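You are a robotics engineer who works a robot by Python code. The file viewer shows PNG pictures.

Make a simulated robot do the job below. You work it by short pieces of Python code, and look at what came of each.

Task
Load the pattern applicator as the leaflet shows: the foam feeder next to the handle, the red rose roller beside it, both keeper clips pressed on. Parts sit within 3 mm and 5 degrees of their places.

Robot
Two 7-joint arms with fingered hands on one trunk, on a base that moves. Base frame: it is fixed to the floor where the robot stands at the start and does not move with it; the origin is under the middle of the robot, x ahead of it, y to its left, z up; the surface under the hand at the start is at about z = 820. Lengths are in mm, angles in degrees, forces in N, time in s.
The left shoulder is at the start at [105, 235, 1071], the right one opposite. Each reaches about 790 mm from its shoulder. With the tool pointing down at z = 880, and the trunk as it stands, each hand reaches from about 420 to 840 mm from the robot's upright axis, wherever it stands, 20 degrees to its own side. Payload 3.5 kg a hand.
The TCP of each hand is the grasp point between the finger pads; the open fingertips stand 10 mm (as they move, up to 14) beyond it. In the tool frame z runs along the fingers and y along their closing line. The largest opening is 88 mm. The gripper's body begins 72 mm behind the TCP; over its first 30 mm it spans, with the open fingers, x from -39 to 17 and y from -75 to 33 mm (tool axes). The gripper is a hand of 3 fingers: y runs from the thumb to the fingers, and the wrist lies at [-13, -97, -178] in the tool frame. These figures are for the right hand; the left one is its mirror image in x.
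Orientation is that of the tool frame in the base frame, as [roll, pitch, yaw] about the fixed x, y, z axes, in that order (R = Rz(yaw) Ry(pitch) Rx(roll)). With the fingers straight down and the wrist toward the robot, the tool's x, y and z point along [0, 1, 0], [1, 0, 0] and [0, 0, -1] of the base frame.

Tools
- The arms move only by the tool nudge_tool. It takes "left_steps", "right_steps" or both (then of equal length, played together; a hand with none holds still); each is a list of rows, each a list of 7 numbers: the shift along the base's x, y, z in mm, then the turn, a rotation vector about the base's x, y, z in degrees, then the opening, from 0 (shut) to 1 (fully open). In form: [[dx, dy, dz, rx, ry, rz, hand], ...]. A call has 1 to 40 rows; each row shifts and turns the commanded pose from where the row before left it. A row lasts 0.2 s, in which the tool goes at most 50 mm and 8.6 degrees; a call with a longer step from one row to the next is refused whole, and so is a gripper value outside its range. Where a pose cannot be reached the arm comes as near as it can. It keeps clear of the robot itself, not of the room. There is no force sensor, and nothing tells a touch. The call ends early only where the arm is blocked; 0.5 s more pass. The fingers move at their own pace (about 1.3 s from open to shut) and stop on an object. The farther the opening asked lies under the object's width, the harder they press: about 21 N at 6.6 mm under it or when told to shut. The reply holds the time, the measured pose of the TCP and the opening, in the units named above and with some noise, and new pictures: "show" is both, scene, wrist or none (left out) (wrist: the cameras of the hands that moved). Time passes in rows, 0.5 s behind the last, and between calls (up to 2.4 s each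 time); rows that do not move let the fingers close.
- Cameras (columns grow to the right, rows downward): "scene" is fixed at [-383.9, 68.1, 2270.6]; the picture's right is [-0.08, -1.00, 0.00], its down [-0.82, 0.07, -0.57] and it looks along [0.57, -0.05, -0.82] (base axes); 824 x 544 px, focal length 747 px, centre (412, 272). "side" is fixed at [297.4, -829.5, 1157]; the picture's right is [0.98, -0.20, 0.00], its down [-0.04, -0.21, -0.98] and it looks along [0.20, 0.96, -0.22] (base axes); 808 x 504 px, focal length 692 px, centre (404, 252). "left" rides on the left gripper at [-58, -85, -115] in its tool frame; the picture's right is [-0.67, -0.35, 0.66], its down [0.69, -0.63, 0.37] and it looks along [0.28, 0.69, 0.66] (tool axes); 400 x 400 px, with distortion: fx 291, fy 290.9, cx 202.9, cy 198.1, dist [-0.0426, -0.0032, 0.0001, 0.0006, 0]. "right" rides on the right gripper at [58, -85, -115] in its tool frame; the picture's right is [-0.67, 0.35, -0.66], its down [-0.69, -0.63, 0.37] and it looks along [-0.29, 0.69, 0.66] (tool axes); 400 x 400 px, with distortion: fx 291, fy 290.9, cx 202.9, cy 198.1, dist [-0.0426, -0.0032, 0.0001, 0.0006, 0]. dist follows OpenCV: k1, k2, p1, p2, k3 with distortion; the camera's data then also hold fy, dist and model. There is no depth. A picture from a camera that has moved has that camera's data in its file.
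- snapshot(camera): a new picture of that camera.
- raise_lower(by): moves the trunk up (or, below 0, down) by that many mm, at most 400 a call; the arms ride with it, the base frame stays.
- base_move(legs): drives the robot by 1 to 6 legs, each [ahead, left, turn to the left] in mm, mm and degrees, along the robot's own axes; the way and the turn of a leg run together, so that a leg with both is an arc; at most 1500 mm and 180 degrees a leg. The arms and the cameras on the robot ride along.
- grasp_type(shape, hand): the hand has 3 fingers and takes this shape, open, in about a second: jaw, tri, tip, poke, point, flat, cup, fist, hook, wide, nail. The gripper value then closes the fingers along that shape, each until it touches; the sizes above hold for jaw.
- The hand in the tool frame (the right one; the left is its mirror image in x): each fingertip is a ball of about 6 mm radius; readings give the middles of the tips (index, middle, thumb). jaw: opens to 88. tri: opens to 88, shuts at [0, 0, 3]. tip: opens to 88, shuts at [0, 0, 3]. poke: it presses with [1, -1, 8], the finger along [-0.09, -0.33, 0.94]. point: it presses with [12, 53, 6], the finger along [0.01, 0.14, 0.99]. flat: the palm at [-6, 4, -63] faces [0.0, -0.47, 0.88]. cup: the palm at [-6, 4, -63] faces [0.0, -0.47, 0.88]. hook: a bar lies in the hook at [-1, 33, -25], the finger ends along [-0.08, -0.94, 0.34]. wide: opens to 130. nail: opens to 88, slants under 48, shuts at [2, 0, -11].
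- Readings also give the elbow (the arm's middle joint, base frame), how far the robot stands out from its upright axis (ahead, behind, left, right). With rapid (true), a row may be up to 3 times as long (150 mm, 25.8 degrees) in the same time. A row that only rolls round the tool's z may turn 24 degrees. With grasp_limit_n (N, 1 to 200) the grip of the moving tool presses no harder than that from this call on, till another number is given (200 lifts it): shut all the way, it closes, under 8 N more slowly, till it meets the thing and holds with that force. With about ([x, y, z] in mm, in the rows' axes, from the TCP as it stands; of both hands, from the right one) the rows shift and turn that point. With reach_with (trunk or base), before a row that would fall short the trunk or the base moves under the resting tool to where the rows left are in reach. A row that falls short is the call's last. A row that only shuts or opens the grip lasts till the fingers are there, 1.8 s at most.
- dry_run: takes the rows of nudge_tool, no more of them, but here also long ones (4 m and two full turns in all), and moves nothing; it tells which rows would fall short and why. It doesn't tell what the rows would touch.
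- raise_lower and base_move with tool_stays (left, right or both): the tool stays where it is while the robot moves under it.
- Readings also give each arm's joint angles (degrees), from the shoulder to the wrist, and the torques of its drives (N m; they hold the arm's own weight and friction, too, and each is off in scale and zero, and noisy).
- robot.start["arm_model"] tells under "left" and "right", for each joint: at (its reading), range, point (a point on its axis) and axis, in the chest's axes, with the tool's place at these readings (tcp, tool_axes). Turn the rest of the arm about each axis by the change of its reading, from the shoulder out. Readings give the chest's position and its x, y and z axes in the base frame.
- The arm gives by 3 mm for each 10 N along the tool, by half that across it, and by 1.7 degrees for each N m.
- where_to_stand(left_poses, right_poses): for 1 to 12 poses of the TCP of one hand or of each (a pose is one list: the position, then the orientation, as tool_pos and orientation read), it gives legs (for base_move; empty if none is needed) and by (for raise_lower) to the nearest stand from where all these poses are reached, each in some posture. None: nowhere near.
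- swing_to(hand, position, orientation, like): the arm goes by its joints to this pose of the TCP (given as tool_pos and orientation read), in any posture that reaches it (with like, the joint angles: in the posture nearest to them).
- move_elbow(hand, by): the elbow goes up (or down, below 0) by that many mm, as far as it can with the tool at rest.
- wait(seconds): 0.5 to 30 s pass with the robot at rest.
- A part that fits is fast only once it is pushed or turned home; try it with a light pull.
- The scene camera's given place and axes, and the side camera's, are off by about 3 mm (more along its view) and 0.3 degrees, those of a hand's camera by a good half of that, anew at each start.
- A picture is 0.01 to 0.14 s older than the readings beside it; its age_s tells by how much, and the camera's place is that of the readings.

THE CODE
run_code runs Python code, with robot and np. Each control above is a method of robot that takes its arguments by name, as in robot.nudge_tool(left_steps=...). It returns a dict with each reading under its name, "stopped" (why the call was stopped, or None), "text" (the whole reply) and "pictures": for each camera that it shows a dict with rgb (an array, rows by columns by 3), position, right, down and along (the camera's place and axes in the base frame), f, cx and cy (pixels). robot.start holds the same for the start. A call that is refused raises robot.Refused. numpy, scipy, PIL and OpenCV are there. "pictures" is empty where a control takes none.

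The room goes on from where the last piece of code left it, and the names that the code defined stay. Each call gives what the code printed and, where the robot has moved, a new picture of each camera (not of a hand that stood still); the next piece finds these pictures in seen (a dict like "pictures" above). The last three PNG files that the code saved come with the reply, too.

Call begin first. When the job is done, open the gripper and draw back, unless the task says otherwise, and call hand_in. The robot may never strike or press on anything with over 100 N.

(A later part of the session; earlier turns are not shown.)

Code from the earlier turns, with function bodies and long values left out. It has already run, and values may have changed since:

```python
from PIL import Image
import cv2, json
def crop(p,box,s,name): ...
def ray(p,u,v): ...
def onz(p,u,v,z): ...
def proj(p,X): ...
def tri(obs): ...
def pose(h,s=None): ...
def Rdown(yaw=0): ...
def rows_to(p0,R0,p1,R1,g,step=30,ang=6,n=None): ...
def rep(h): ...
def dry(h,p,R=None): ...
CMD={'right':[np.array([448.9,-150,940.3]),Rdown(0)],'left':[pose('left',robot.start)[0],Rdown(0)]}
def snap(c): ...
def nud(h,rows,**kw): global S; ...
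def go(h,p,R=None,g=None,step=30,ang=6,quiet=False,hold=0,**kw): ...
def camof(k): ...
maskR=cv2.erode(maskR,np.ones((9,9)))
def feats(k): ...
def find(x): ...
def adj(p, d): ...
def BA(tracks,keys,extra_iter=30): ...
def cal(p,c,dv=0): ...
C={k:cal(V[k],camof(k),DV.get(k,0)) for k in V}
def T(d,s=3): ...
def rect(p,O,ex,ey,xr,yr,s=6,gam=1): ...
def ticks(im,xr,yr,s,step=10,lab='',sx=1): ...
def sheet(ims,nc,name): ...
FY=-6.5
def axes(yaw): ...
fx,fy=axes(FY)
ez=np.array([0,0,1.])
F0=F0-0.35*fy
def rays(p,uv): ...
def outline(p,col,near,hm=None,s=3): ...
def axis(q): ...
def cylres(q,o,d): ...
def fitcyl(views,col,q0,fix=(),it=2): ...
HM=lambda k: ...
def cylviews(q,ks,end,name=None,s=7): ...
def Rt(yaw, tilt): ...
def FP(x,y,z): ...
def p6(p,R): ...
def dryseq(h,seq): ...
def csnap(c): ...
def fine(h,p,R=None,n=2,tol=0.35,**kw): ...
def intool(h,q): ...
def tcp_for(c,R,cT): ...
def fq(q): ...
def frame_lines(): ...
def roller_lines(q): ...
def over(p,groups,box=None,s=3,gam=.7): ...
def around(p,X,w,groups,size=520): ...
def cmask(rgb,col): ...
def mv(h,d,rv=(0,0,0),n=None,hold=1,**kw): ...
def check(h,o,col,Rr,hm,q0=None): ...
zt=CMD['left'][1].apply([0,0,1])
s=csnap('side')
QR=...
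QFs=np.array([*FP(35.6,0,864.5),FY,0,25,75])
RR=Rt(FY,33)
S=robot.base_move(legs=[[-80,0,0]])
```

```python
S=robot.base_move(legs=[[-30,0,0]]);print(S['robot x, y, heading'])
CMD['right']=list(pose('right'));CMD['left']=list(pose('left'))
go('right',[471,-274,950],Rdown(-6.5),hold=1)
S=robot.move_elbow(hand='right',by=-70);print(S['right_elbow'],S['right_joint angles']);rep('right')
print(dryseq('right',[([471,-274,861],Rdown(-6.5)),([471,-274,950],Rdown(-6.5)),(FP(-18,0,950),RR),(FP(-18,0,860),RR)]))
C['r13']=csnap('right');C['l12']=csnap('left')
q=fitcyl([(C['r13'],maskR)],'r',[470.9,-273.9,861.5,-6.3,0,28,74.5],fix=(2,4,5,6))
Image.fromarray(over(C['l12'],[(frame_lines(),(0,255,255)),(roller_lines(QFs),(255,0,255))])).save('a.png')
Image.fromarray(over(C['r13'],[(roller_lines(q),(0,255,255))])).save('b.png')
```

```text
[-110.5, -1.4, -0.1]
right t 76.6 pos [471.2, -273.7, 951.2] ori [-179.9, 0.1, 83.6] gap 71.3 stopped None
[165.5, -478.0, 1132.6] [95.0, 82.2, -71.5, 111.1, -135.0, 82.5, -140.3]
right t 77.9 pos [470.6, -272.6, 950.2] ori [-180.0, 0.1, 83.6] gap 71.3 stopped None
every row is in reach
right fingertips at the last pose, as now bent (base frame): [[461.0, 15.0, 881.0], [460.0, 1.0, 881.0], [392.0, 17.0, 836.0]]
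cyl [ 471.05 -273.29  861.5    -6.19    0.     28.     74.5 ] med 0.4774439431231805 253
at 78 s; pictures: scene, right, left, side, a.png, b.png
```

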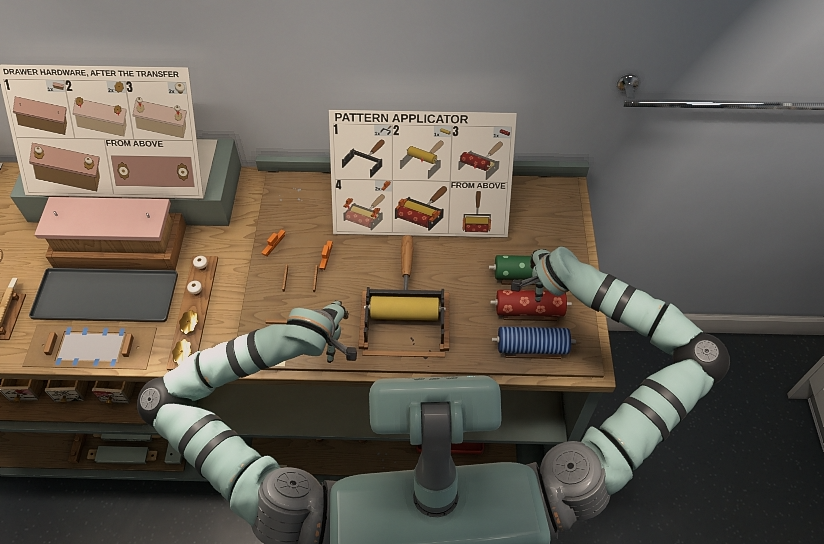

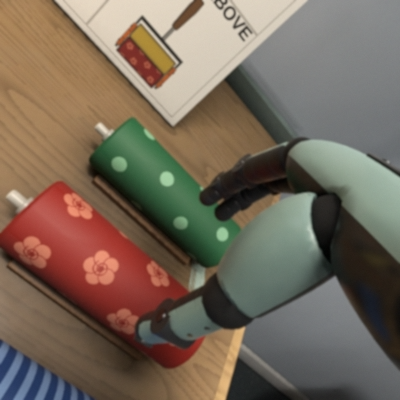

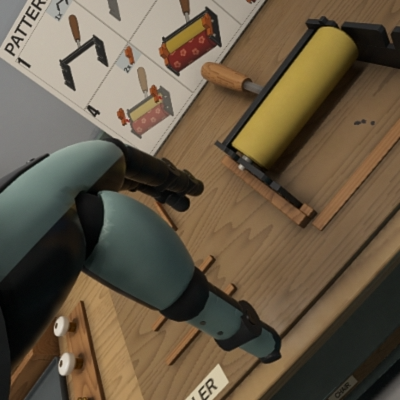

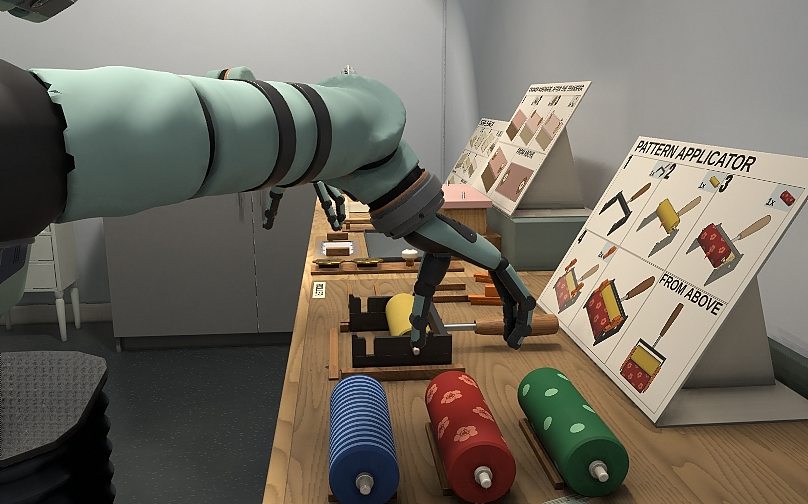

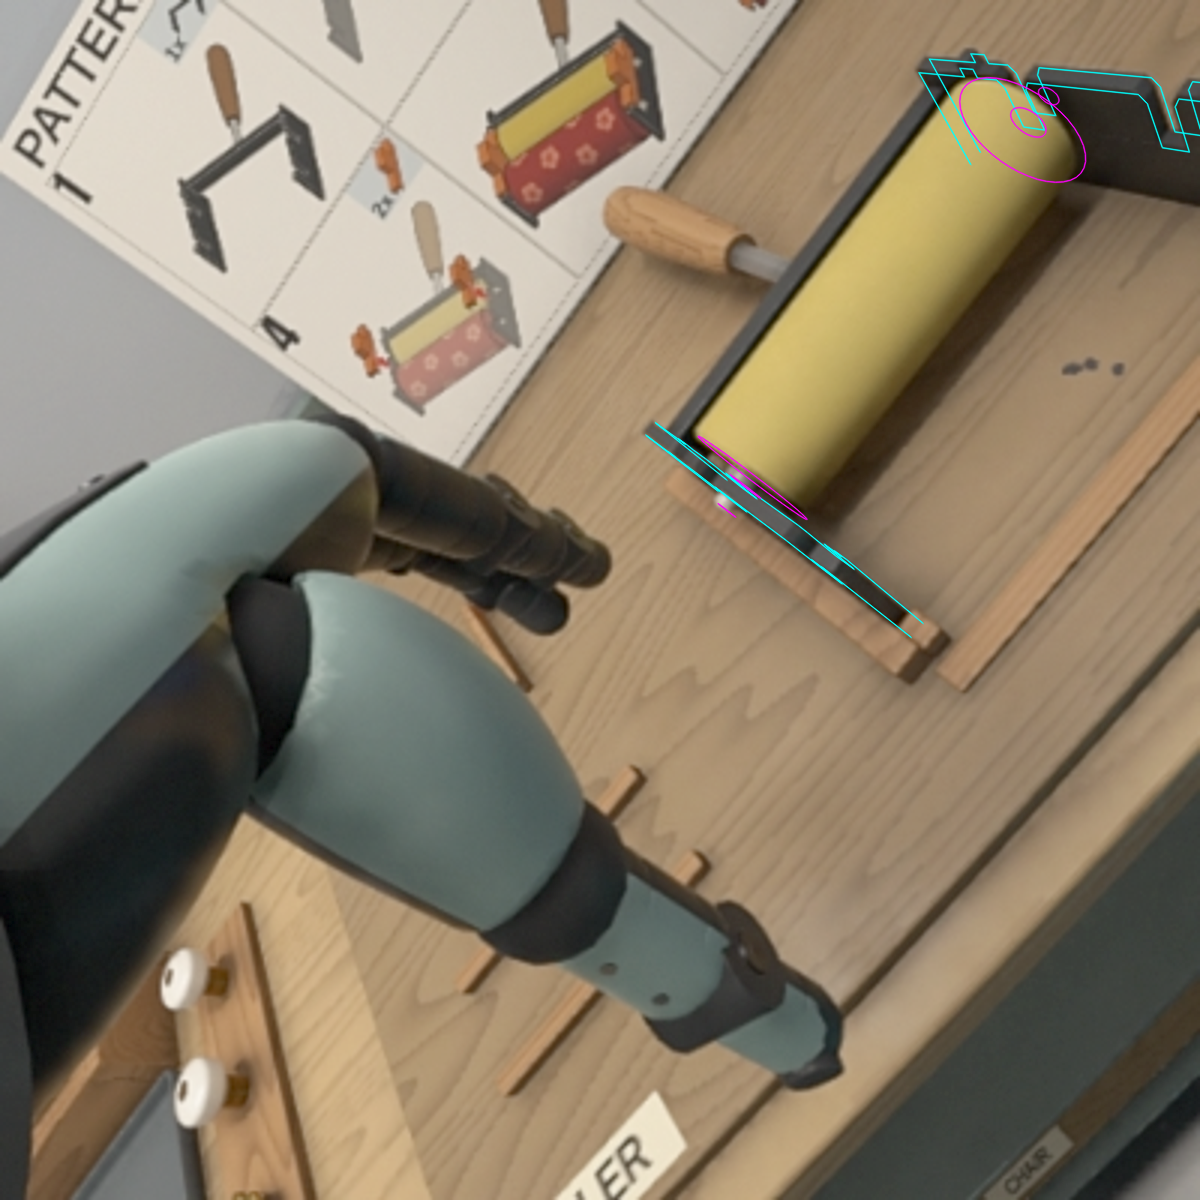

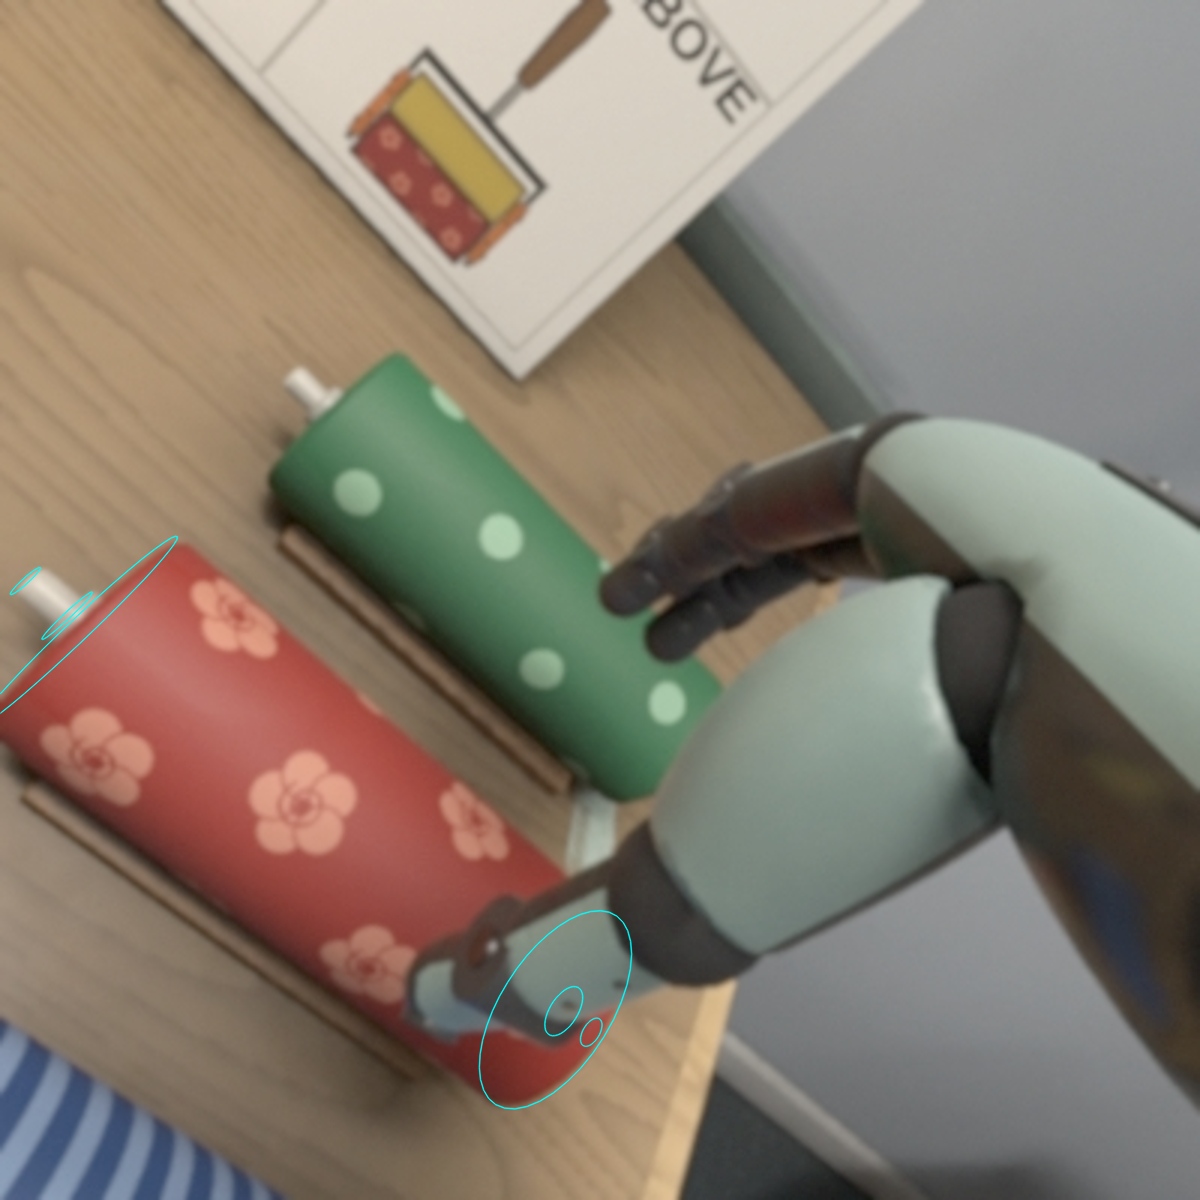

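```python
go('right',[471.5,-273.5,900],Rdown(-6.3),step=15,hold=1)
go('right',[471.5,-273.5,863],step=8,hold=2)
C['r14']=csnap('right')
nud('right',[[0,0,0,0,0,0,0.7]],grasp_limit_n=20);rep('right')
nud('right',[[0,0,0,0,0,0,0.35],[0,0,0,0,0,0,0.35]]);rep('right');print(S['right_fingertips'],S['right_joint torques'])
crop(C['r14'],(0,0,400,400),2,'a.png')
```

```text
right t 79.2 pos [471.3, -272.7, 900.8] ori [-179.9, 0.1, 83.5] gap 71.3 stopped None
right t 80.6 pos [471.1, -272.5, 863.1] ori [-179.9, 0.1, 83.6] gap 71.3 stopped None
right t 81.5 pos [471.1, -272.6, 863.2] ori [-179.9, 0.1, 83.6] gap 59.7 stopped None
right t 82.8 pos [470.7, -272.4, 863.3] ori [-179.9, 0.1, 83.6] gap 47.6 stopped None
[[4.8, 31.5, 3.4], [-9.1, 31.1, 2.9], [0.2, -32.3, 2.4]] [10.45, 4.15, 5.83, -0.66, -0.54, -0.13, 0.17]
at 83 s; pictures: scene, right, side, a.png
```

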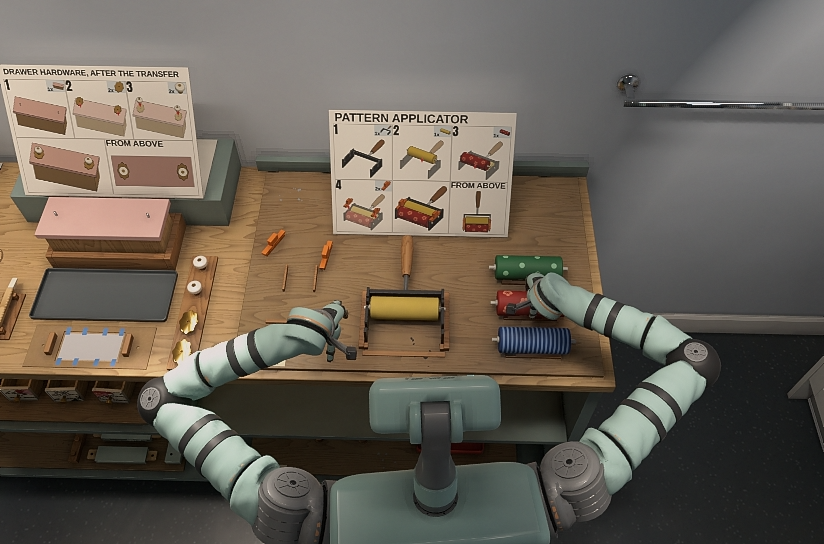

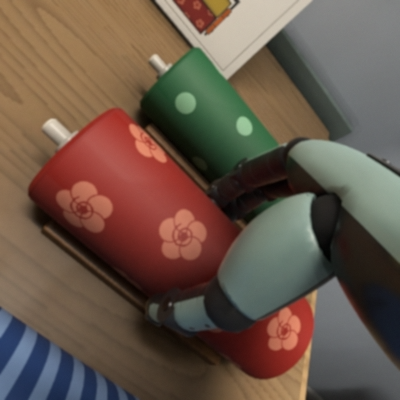

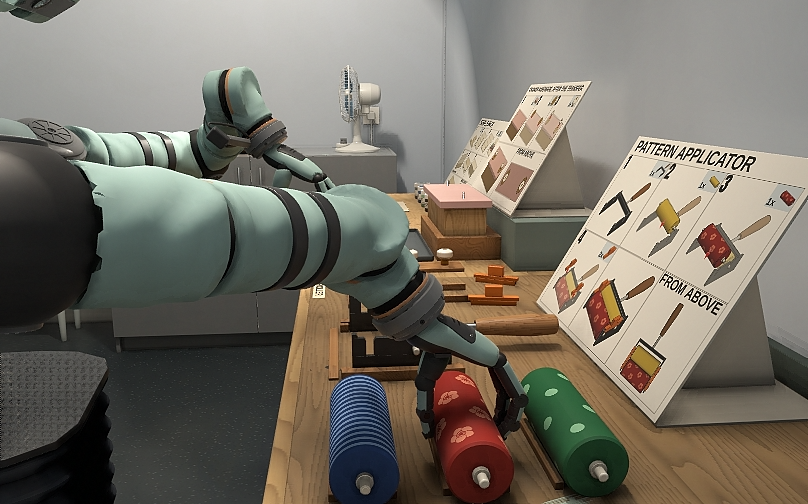

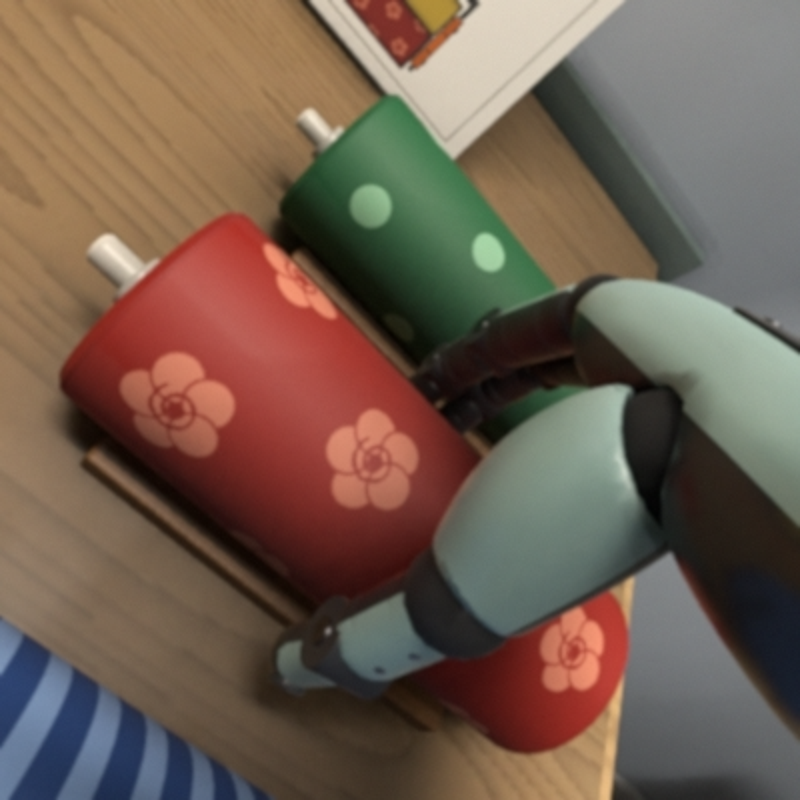

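```python
mv('right',[0,0,30],n=6,hold=0)
go('right',[471.5,-273.5,955],step=14,hold=2);print(S['right_fingertips'],S['right_joint torques'])
maskRc=maskR.copy();cv2.circle(maskRc,(212,200),25,0,-1)
C['r15']=csnap('right');p,R=pose('right')
q=fitcyl([(C['r15'],maskRc)],'r',[*(p+[0,0,-1]),-6.5,0,28,74.5],fix=(5,6));cT,aT=intool('right',q)
Image.fromarray(over(C['r15'],[(roller_lines(q),(0,255,255))])).save('b.png')
go('left',[440,150,955],Rdown(-16.5),hold=2);C['l13']=csnap('left')
Image.fromarray(over(C['l13'],[(frame_lines(),(0,255,255)),(roller_lines(QFs),(255,0,255))])).save('a.png')
```

```text
right t 84.4 pos [472.1, -273.7, 894.0] ori [-180.0, 0.1, 83.6] gap 46.5 stopped None
right t 86.0 pos [472.3, -273.9, 956.5] ori [-179.9, 0.1, 83.5] gap 46.5 stopped None
[[4.8, 31.5, 3.4], [-9.1, 31.1, 2.9], [0.2, -32.3, 2.4]] [10.64, 3.9, 6.63, -0.85, -0.49, -0.3, 0.19]
cyl [ 470.61 -273.96  953.46   -6.47    0.05   28.     74.5 ] med 0.15635256028273936 376
in tool [-0.24 -1.67  3.04] [57.3  -0.03 -0.15]
left t 87.2 pos [440.5, 149.3, 953.9] ori [-179.8, 0.2, 73.7] gap 87.9 stopped None
at 87 s; pictures: scene, right, left, side, b.png, a.png
```

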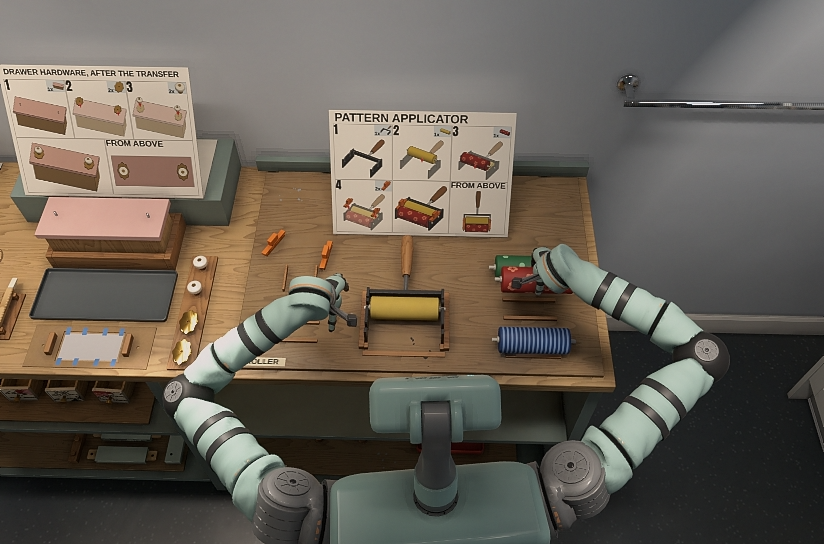

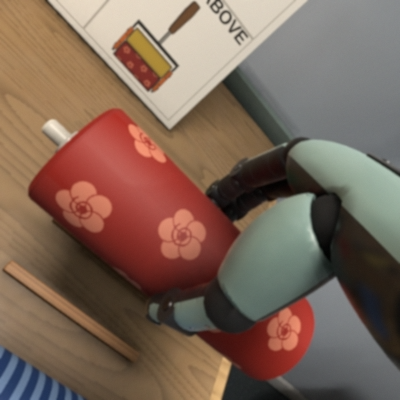

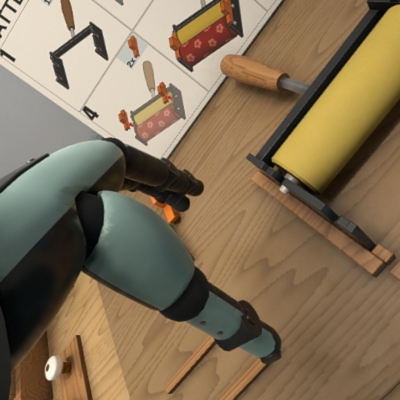

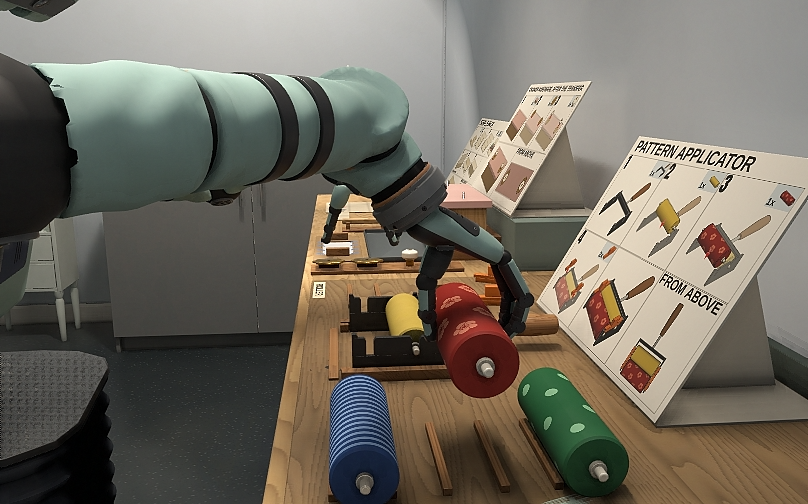

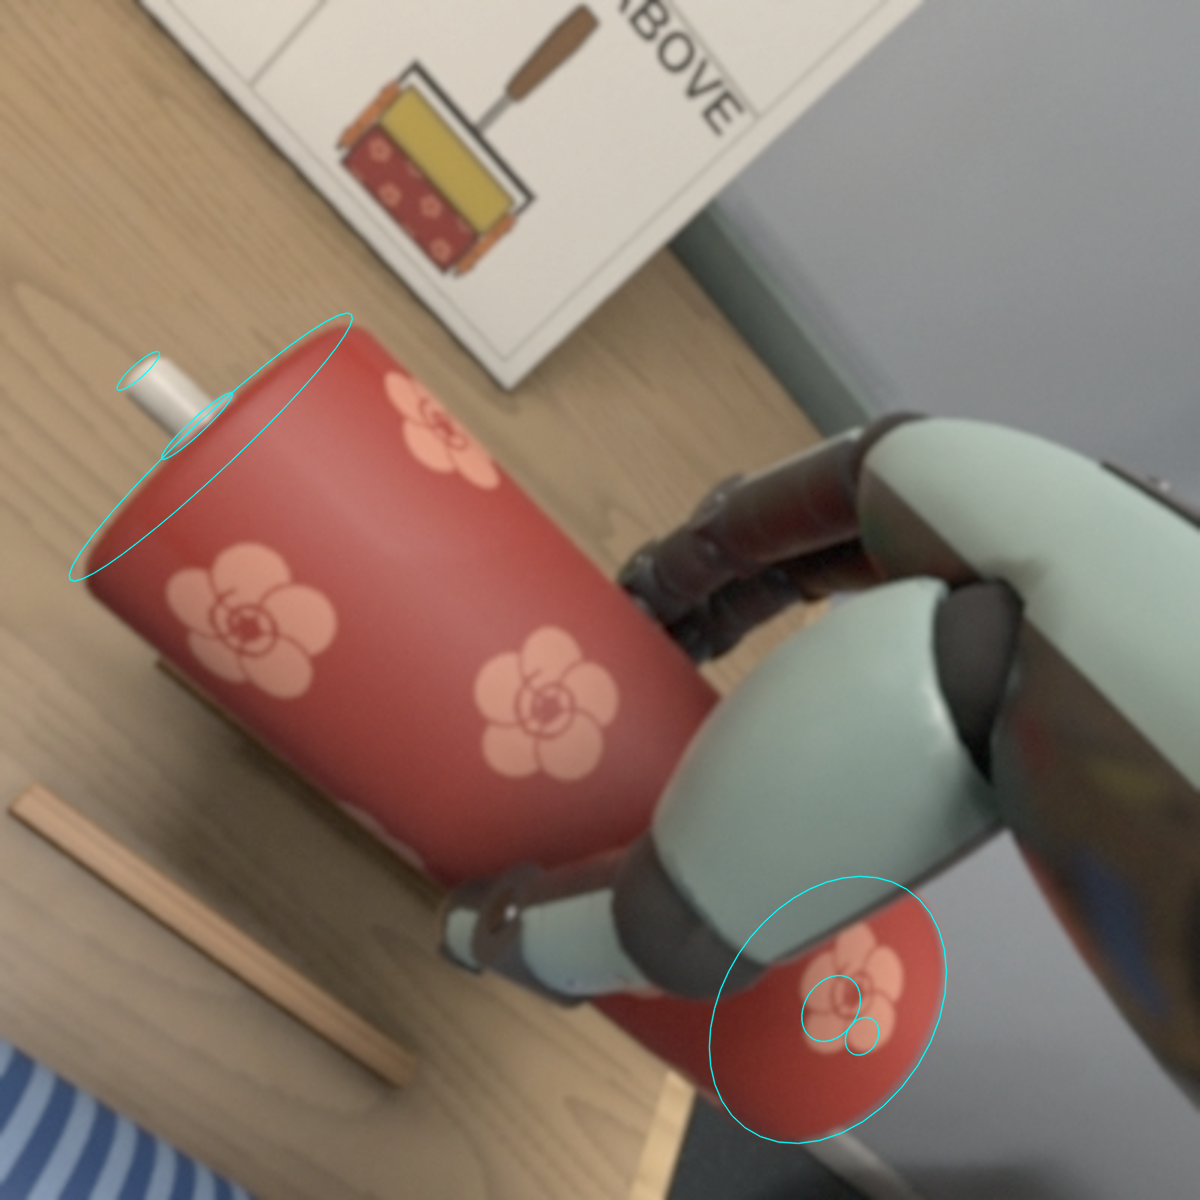

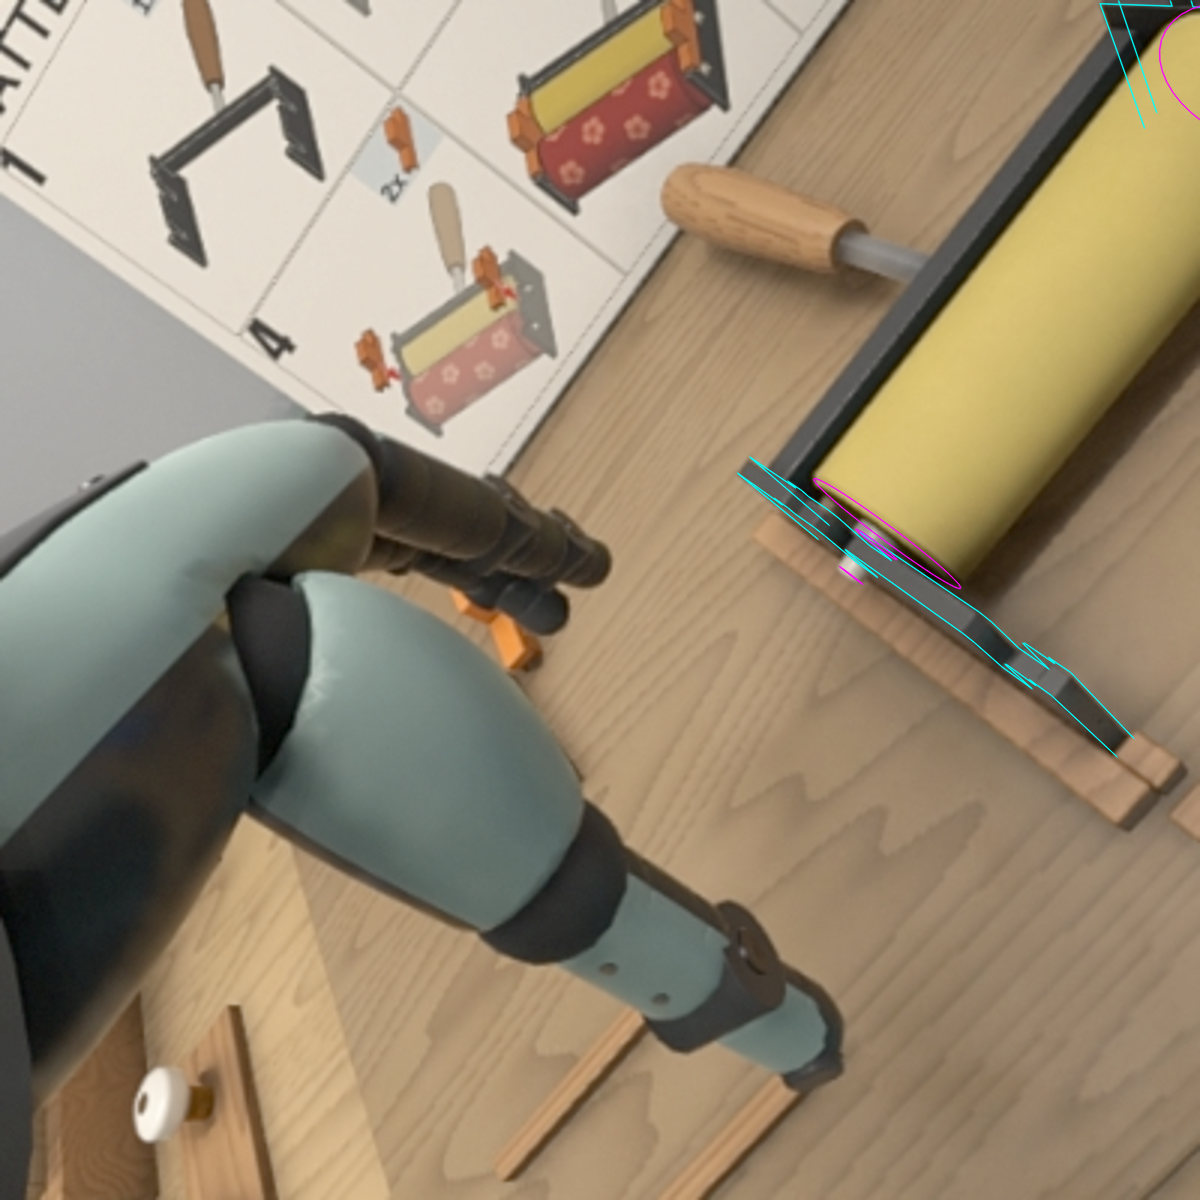

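```python
go('left',[425,152,965],hold=0)
F0=F0+0.5*fx
cT=np.array([-0.3,-1.0,2.5]);RR=Rt(FY,35)
print(dryseq('right',[(tcp_for(FP(-18.2,0,945),RR,cT),RR),(tcp_for(FP(-18.2,0,863),RR,cT),RR)]))
go('right',tcp_for(FP(-18.2,0,945),RR,cT),RR,step=20,ang=4,hold=1);print(S['right_elbow'],S['right_joint angles'])
go('right',tcp_for(FP(-18.2,0,900),RR,cT),RR,step=8,hold=3);print(S['right_elbow'],S['right_joint angles'])
def check(h,o,col,Rr,hm):
    a=csnap(h);b=csnap(o);s=csnap('side');p,R=pose(h)
    q=fitcyl([(a,hm)],col,[*(p+R.apply(cT)),-6.5,0,Rr,74.5],fix=(5,6));intool(h,q);fq(q)
    G=[(frame_lines(),(0,255,255)),(roller_lines(q),(255,0,255))]
    e=q[:3]+(-83 if h=='left' else 83)*axis(q)-8*ez
    sheet([around(a,e,110,G),around(b,e,80,G),around(s,q[:3]-83*axis(q)-8*ez,70,G),around(a,e,110,[]),around(b,e,80,[]),around(s,q[:3]-83*axis(q)-8*ez,70,[])],3,'a.png')
    return q,a,b,s
q,a,b,s=check('right','left','r',28,maskRc)
```

```text
left t 87.8 pos [425.5, 150.3, 964.3] ori [179.9, 0.0, 73.7] gap 87.9 stopped None
right hand would fall short: row 3 (row 3: the arm would meet the robot's body; short by 9.0 mm and 0.0 degrees; another posture of the arm reaches the last pose; with reach_with the robot looks for a place from which the rows are in reach)
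right fingertips at the last pose, as now bent (base frame): [[452.0, 16.0, 882.0], [451.0, 2.0, 882.0], [400.0, 17.0, 846.0]]
right t 91.5 pos [425.2, 14.0, 948.2] ori [145.2, 0.3, 83.7] gap 45.7 stopped None
[231.4, -167.4, 1259.5] [142.3, 22.9, -120.0, 116.9, -162.2, 100.2, -68.2]
right t 93.9 pos [424.3, 14.1, 901.9] ori [145.3, 0.2, 83.8] gap 45.7 stopped None
[233.8, -132.7, 1241.8] [142.3, 15.5, -126.5, 115.4, -161.3, 97.1, -58.1]
cyl [423.98  13.21 900.62  -6.2   -0.09  28.    74.5 ] med 0.2662810845450121 427
in tool [-0.91 -0.92  0.93] [57.3   0.07 -0.09]
frame: centre [-19.41  -0.02 900.62] Lend [-19.84 900.49] Rend [-18.98 900.74]
at 94 s; pictures: scene, right, left, side, a.png
```

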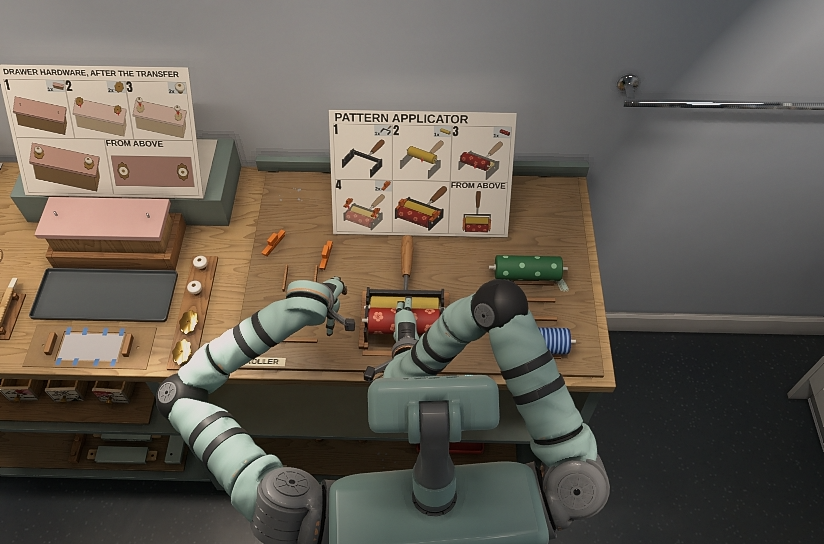

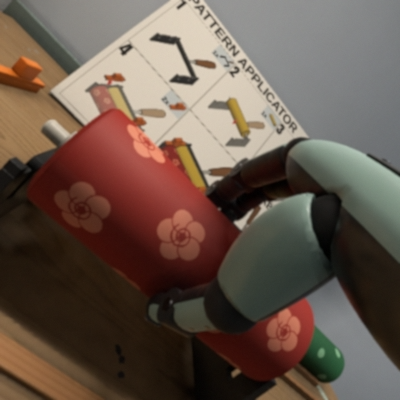

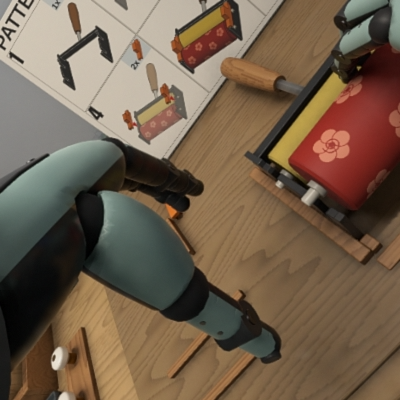

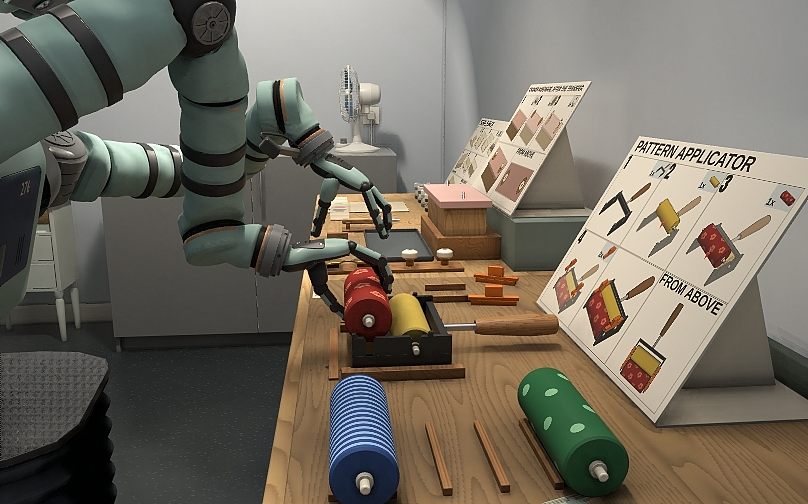

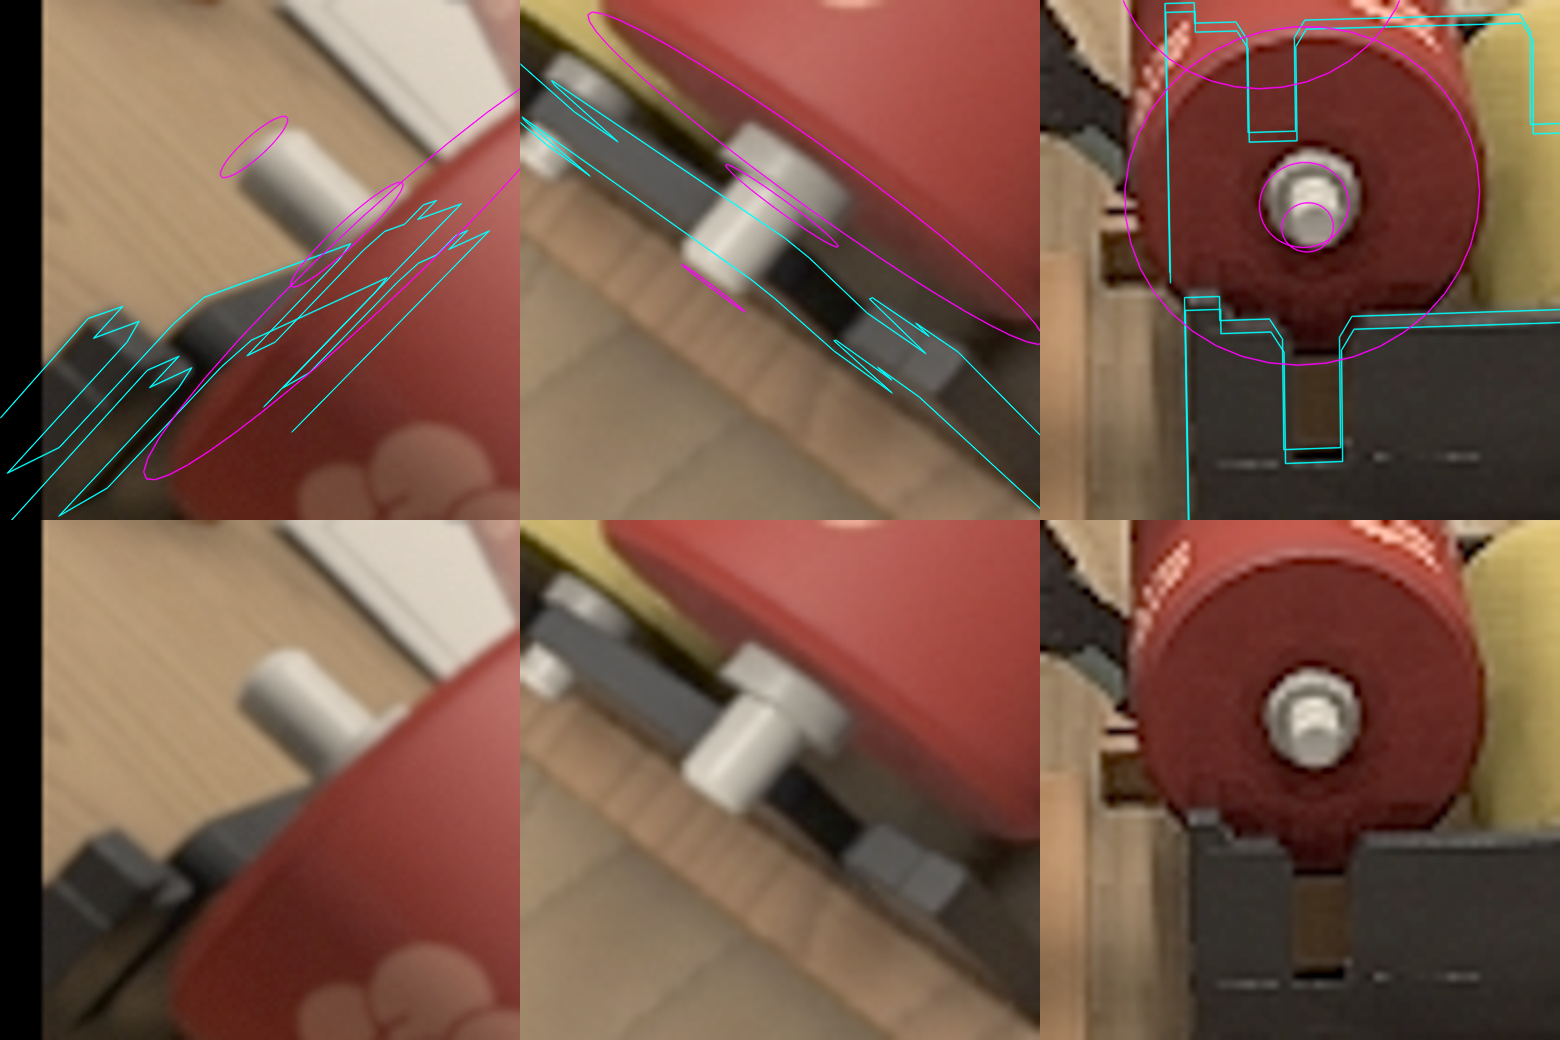

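```python
S=robot.move_elbow(hand='right',by=-130);print(S['right_elbow'],S['right_joint angles']);rep('right')
print(dryseq('right',[(CMD['right'][0]-[0,0,42],RR)]))
mv('right',0.8*fx-10*ez,n=4,hold=3);print(S['right_elbow'])
q,a,b,s=check('right','left','r',28,maskRc)
```

```text
[236.5, -137.9, 1237.6] [140.6, 16.1, -125.5, 115.1, -163.0, 98.7, -59.8]
right t 94.5 pos [424.3, 13.6, 901.7] ori [145.2, 0.3, 83.6] gap 45.7 stopped None
right hand would fall short: row 1 (row 1: the arm would meet the robot's body; short by 13.0 mm and 0.0 degrees; another posture of the arm reaches the last pose; with reach_with the robot looks for a place from which the rows are in reach)
right fingertips at the last pose, as now bent (base frame): [[452.0, 15.0, 876.0], [451.0, 1.0, 877.0], [400.0, 16.0, 842.0]]
right t 96.0 pos [426.3, 13.4, 893.2] ori [145.2, 0.3, 83.7] gap 45.9 stopped None
[236.7, -122.9, 1232.0]
cyl [425.81  14.24 890.47  -5.9   -0.82  28.    74.5 ] med 0.24256621199746475 429
in tool [ 0.8  -2.03  1.91] [57.3  -0.63  0.2 ]
frame: centre [-17.7    1.21 890.47] Lend [-18.57 889.27] Rend [-16.83 891.66]
at 96 s; pictures: scene, right, side, a.png
```

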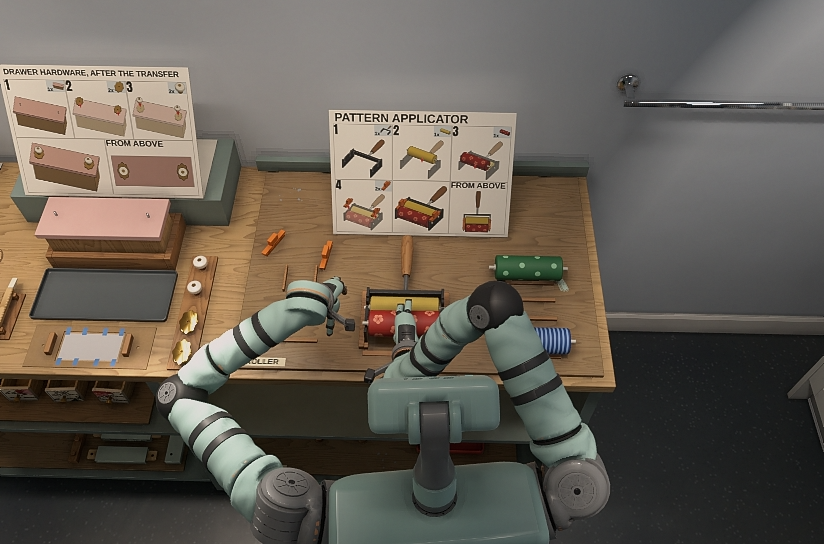

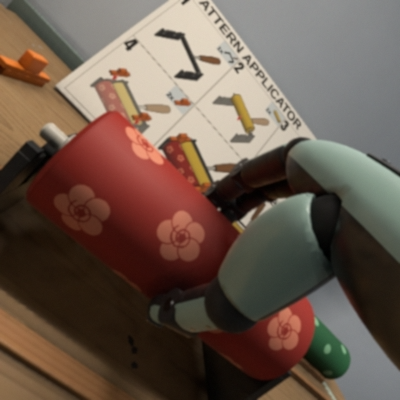

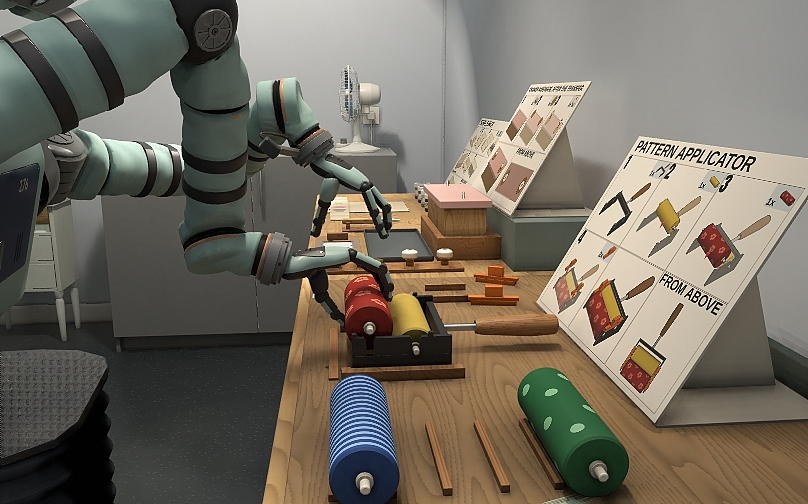

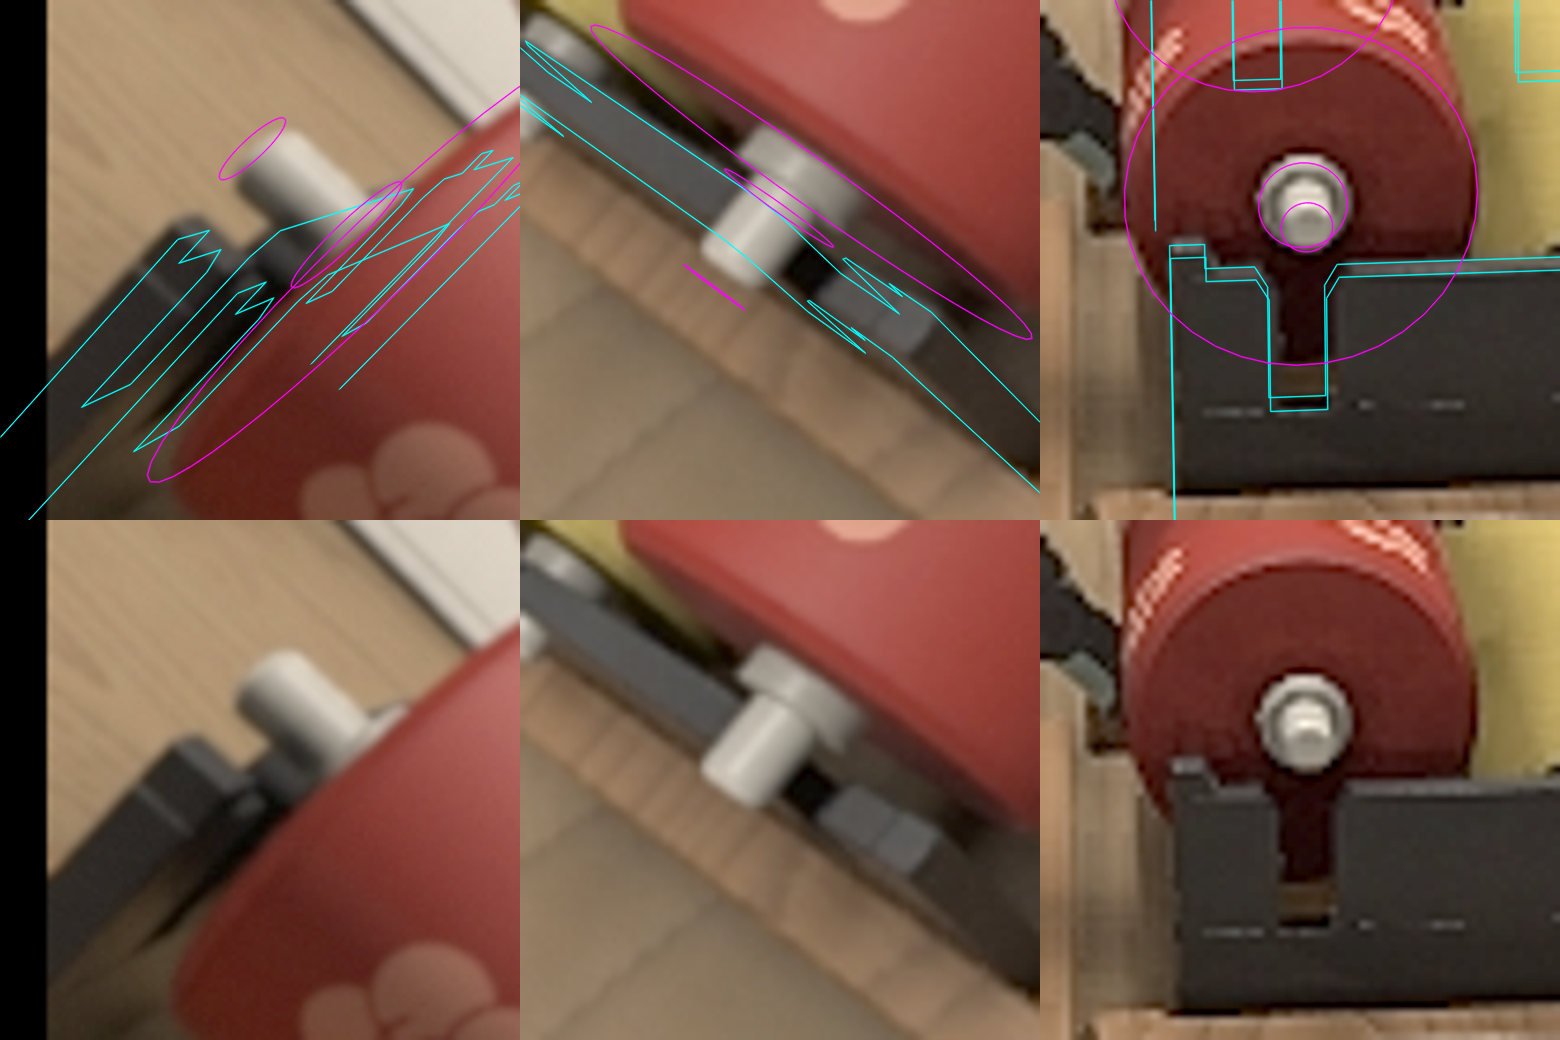

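```python
mv('right',[0,0,45],n=6,hold=1)
S=robot.base_move(legs=[[0,100,0]],tool_stays='both');print(S['text'])
CMD['right']=list(pose('right'));CMD['left']=list(pose('left'))
print(dryseq('right',[(tcp_for(FP(-18.2,0,900),RR,cT),RR),(tcp_for(FP(-18.2,0,858),RR,cT),RR)]))
```

```text
right t 97.5 pos [425.6, 13.3, 939.0] ori [145.2, 0.3, 83.7] gap 45.9 stopped None
t: 100.3
left_tool_pos: [424.9, 151.3, 964.8]
left_orientation: [-179.9, 0.0, 73.7]
left_finger_gap: 87.9
left_shape: jaw
left_fingertips: [[-5.3, 48.1, 1.7], [9.2, 49.6, 3.2], [0.1, -50.5, 1.5]]
left_joint angles: [85.4, 45.1, -46.3, 112.8, 94.5, -115.2, 97.3]
left_joint torques: [11.76, 2.5, 5.16, 0.0, -0.25, 0.03, 0.22]
left_elbow: [273.5, 451.2, 1039.3]
right_tool_pos: [425.2, 11.3, 939.1]
right_orientation: [145.2, 0.2, 83.7]
right_finger_gap: 45.9
right_shape: jaw
right_fingertips: [[5.0, 30.0, 2.9], [-10.1, 30.7, 4.5], [-0.3, -31.7, 2.6]]
right_joint angles: [155.8, 20.5, -145.6, 130.1, -164.2, 81.2, -36.6]
right_joint torques: [10.65, 4.1, 0.5, -2.39, -0.25, 0.75, 0.17]
right_elbow: [188.7, -51.9, 1307.5]
trunk travel left (down, up): [-152.0, 303.0]
robot x, y, heading: [-110.6, 101.3, -0.1]
stands out: [601.0, 237.0, 421.0, 298.0]
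chest position: [-63.0, 98.1, 1067.9]
chest axes: [[0.9699, -0.0001, -0.2433], [0.0001, 1.0, 0.0001], [0.2433, -0.0001, 0.9699]]
right hand would fall short: row 1, 2 (row 1: joint 3, 5 at its end (1 is at the shoulder); short by 13.0 mm and 1.0 degrees; another posture of the arm reaches the last pose; with reach_with the robot looks for a place from which the rows are in reach)
right fingertips at the last pose, as now bent (base frame): [[453.0, 16.0, 875.0], [452.0, 1.0, 875.0], [402.0, 17.0, 839.0]]
at 100 s; pictures: scene, right, side
```

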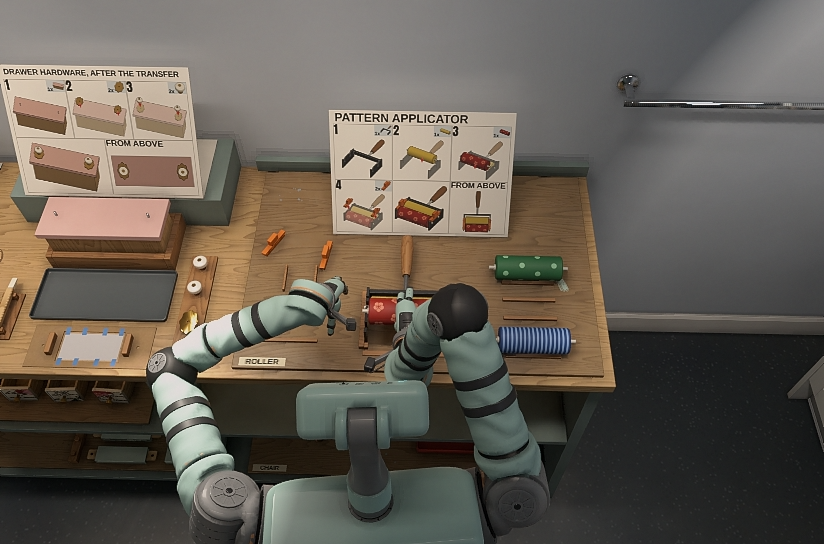

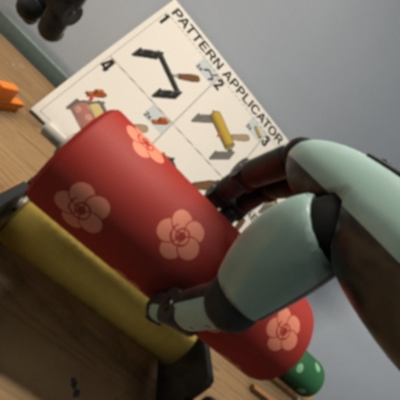

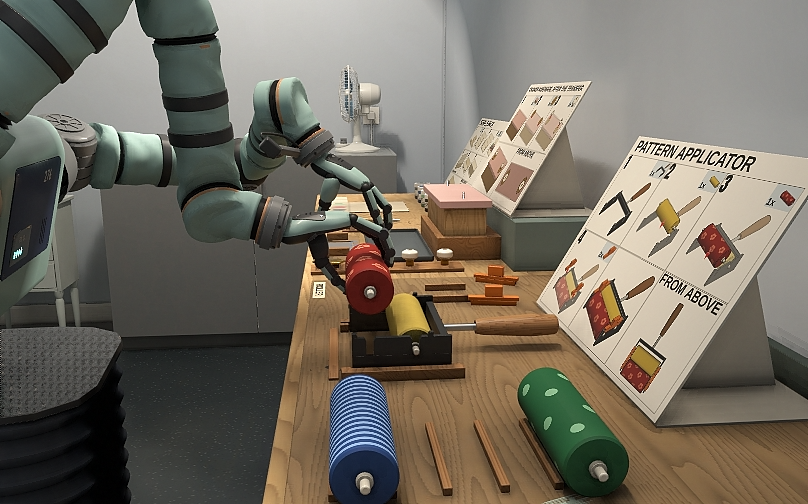

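```python
S=robot.base_move(legs=[[-60,-80,0]],tool_stays='both');print(S['text'])
CMD['right']=list(pose('right'));CMD['left']=list(pose('left'))
print(dryseq('right',[(tcp_for(FP(-18.2,0,900),RR,cT),RR),(tcp_for(FP(-18.2,0,858),RR,cT),RR)]))
```

```text
t: 103.0
left_tool_pos: [426.0, 151.4, 963.9]
left_orientation: [-179.9, 0.1, 73.7]
left_finger_gap: 87.9
left_shape: jaw
left_fingertips: [[-5.3, 48.1, 1.7], [9.2, 49.6, 3.2], [0.1, -50.5, 1.5]]
left_joint angles: [78.6, 51.4, -38.2, 103.3, 91.8, -106.1, 75.3]
left_joint torques: [12.05, 3.95, 5.17, 1.09, -0.11, 0.08, 0.26]
left_elbow: [189.8, 409.6, 1025.1]
right_tool_pos: [428.5, 11.9, 938.3]
right_orientation: [145.3, 0.4, 83.7]
right_finger_gap: 45.6
right_shape: jaw
right_fingertips: [[5.0, 30.0, 2.9], [-10.1, 30.7, 4.5], [-1.8, -32.4, 1.7]]
right_joint angles: [150.5, 13.5, -139.9, 107.9, -150.4, 72.2, -47.1]
right_joint torques: [12.54, 6.28, 0.7, -3.28, -0.49, 0.7, 0.24]
right_elbow: [145.0, -99.6, 1272.4]
trunk travel left (down, up): [-153.0, 302.0]
robot x, y, heading: [-172.5, 20.7, 0.0]
stands out: [662.0, 265.0, 467.0, 302.0]
chest position: [-122.3, 19.8, 1070.4]
chest axes: [[0.9701, -0.0002, -0.2426], [-0.0001, 1.0, -0.0011], [0.2426, 0.0011, 0.9701]]
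every row is in reach
right fingertips at the last pose, as now bent (base frame): [[450.0, 15.0, 875.0], [450.0, 0.0, 875.0], [398.0, 15.0, 841.0]]
at 103 s; pictures: scene, side
```

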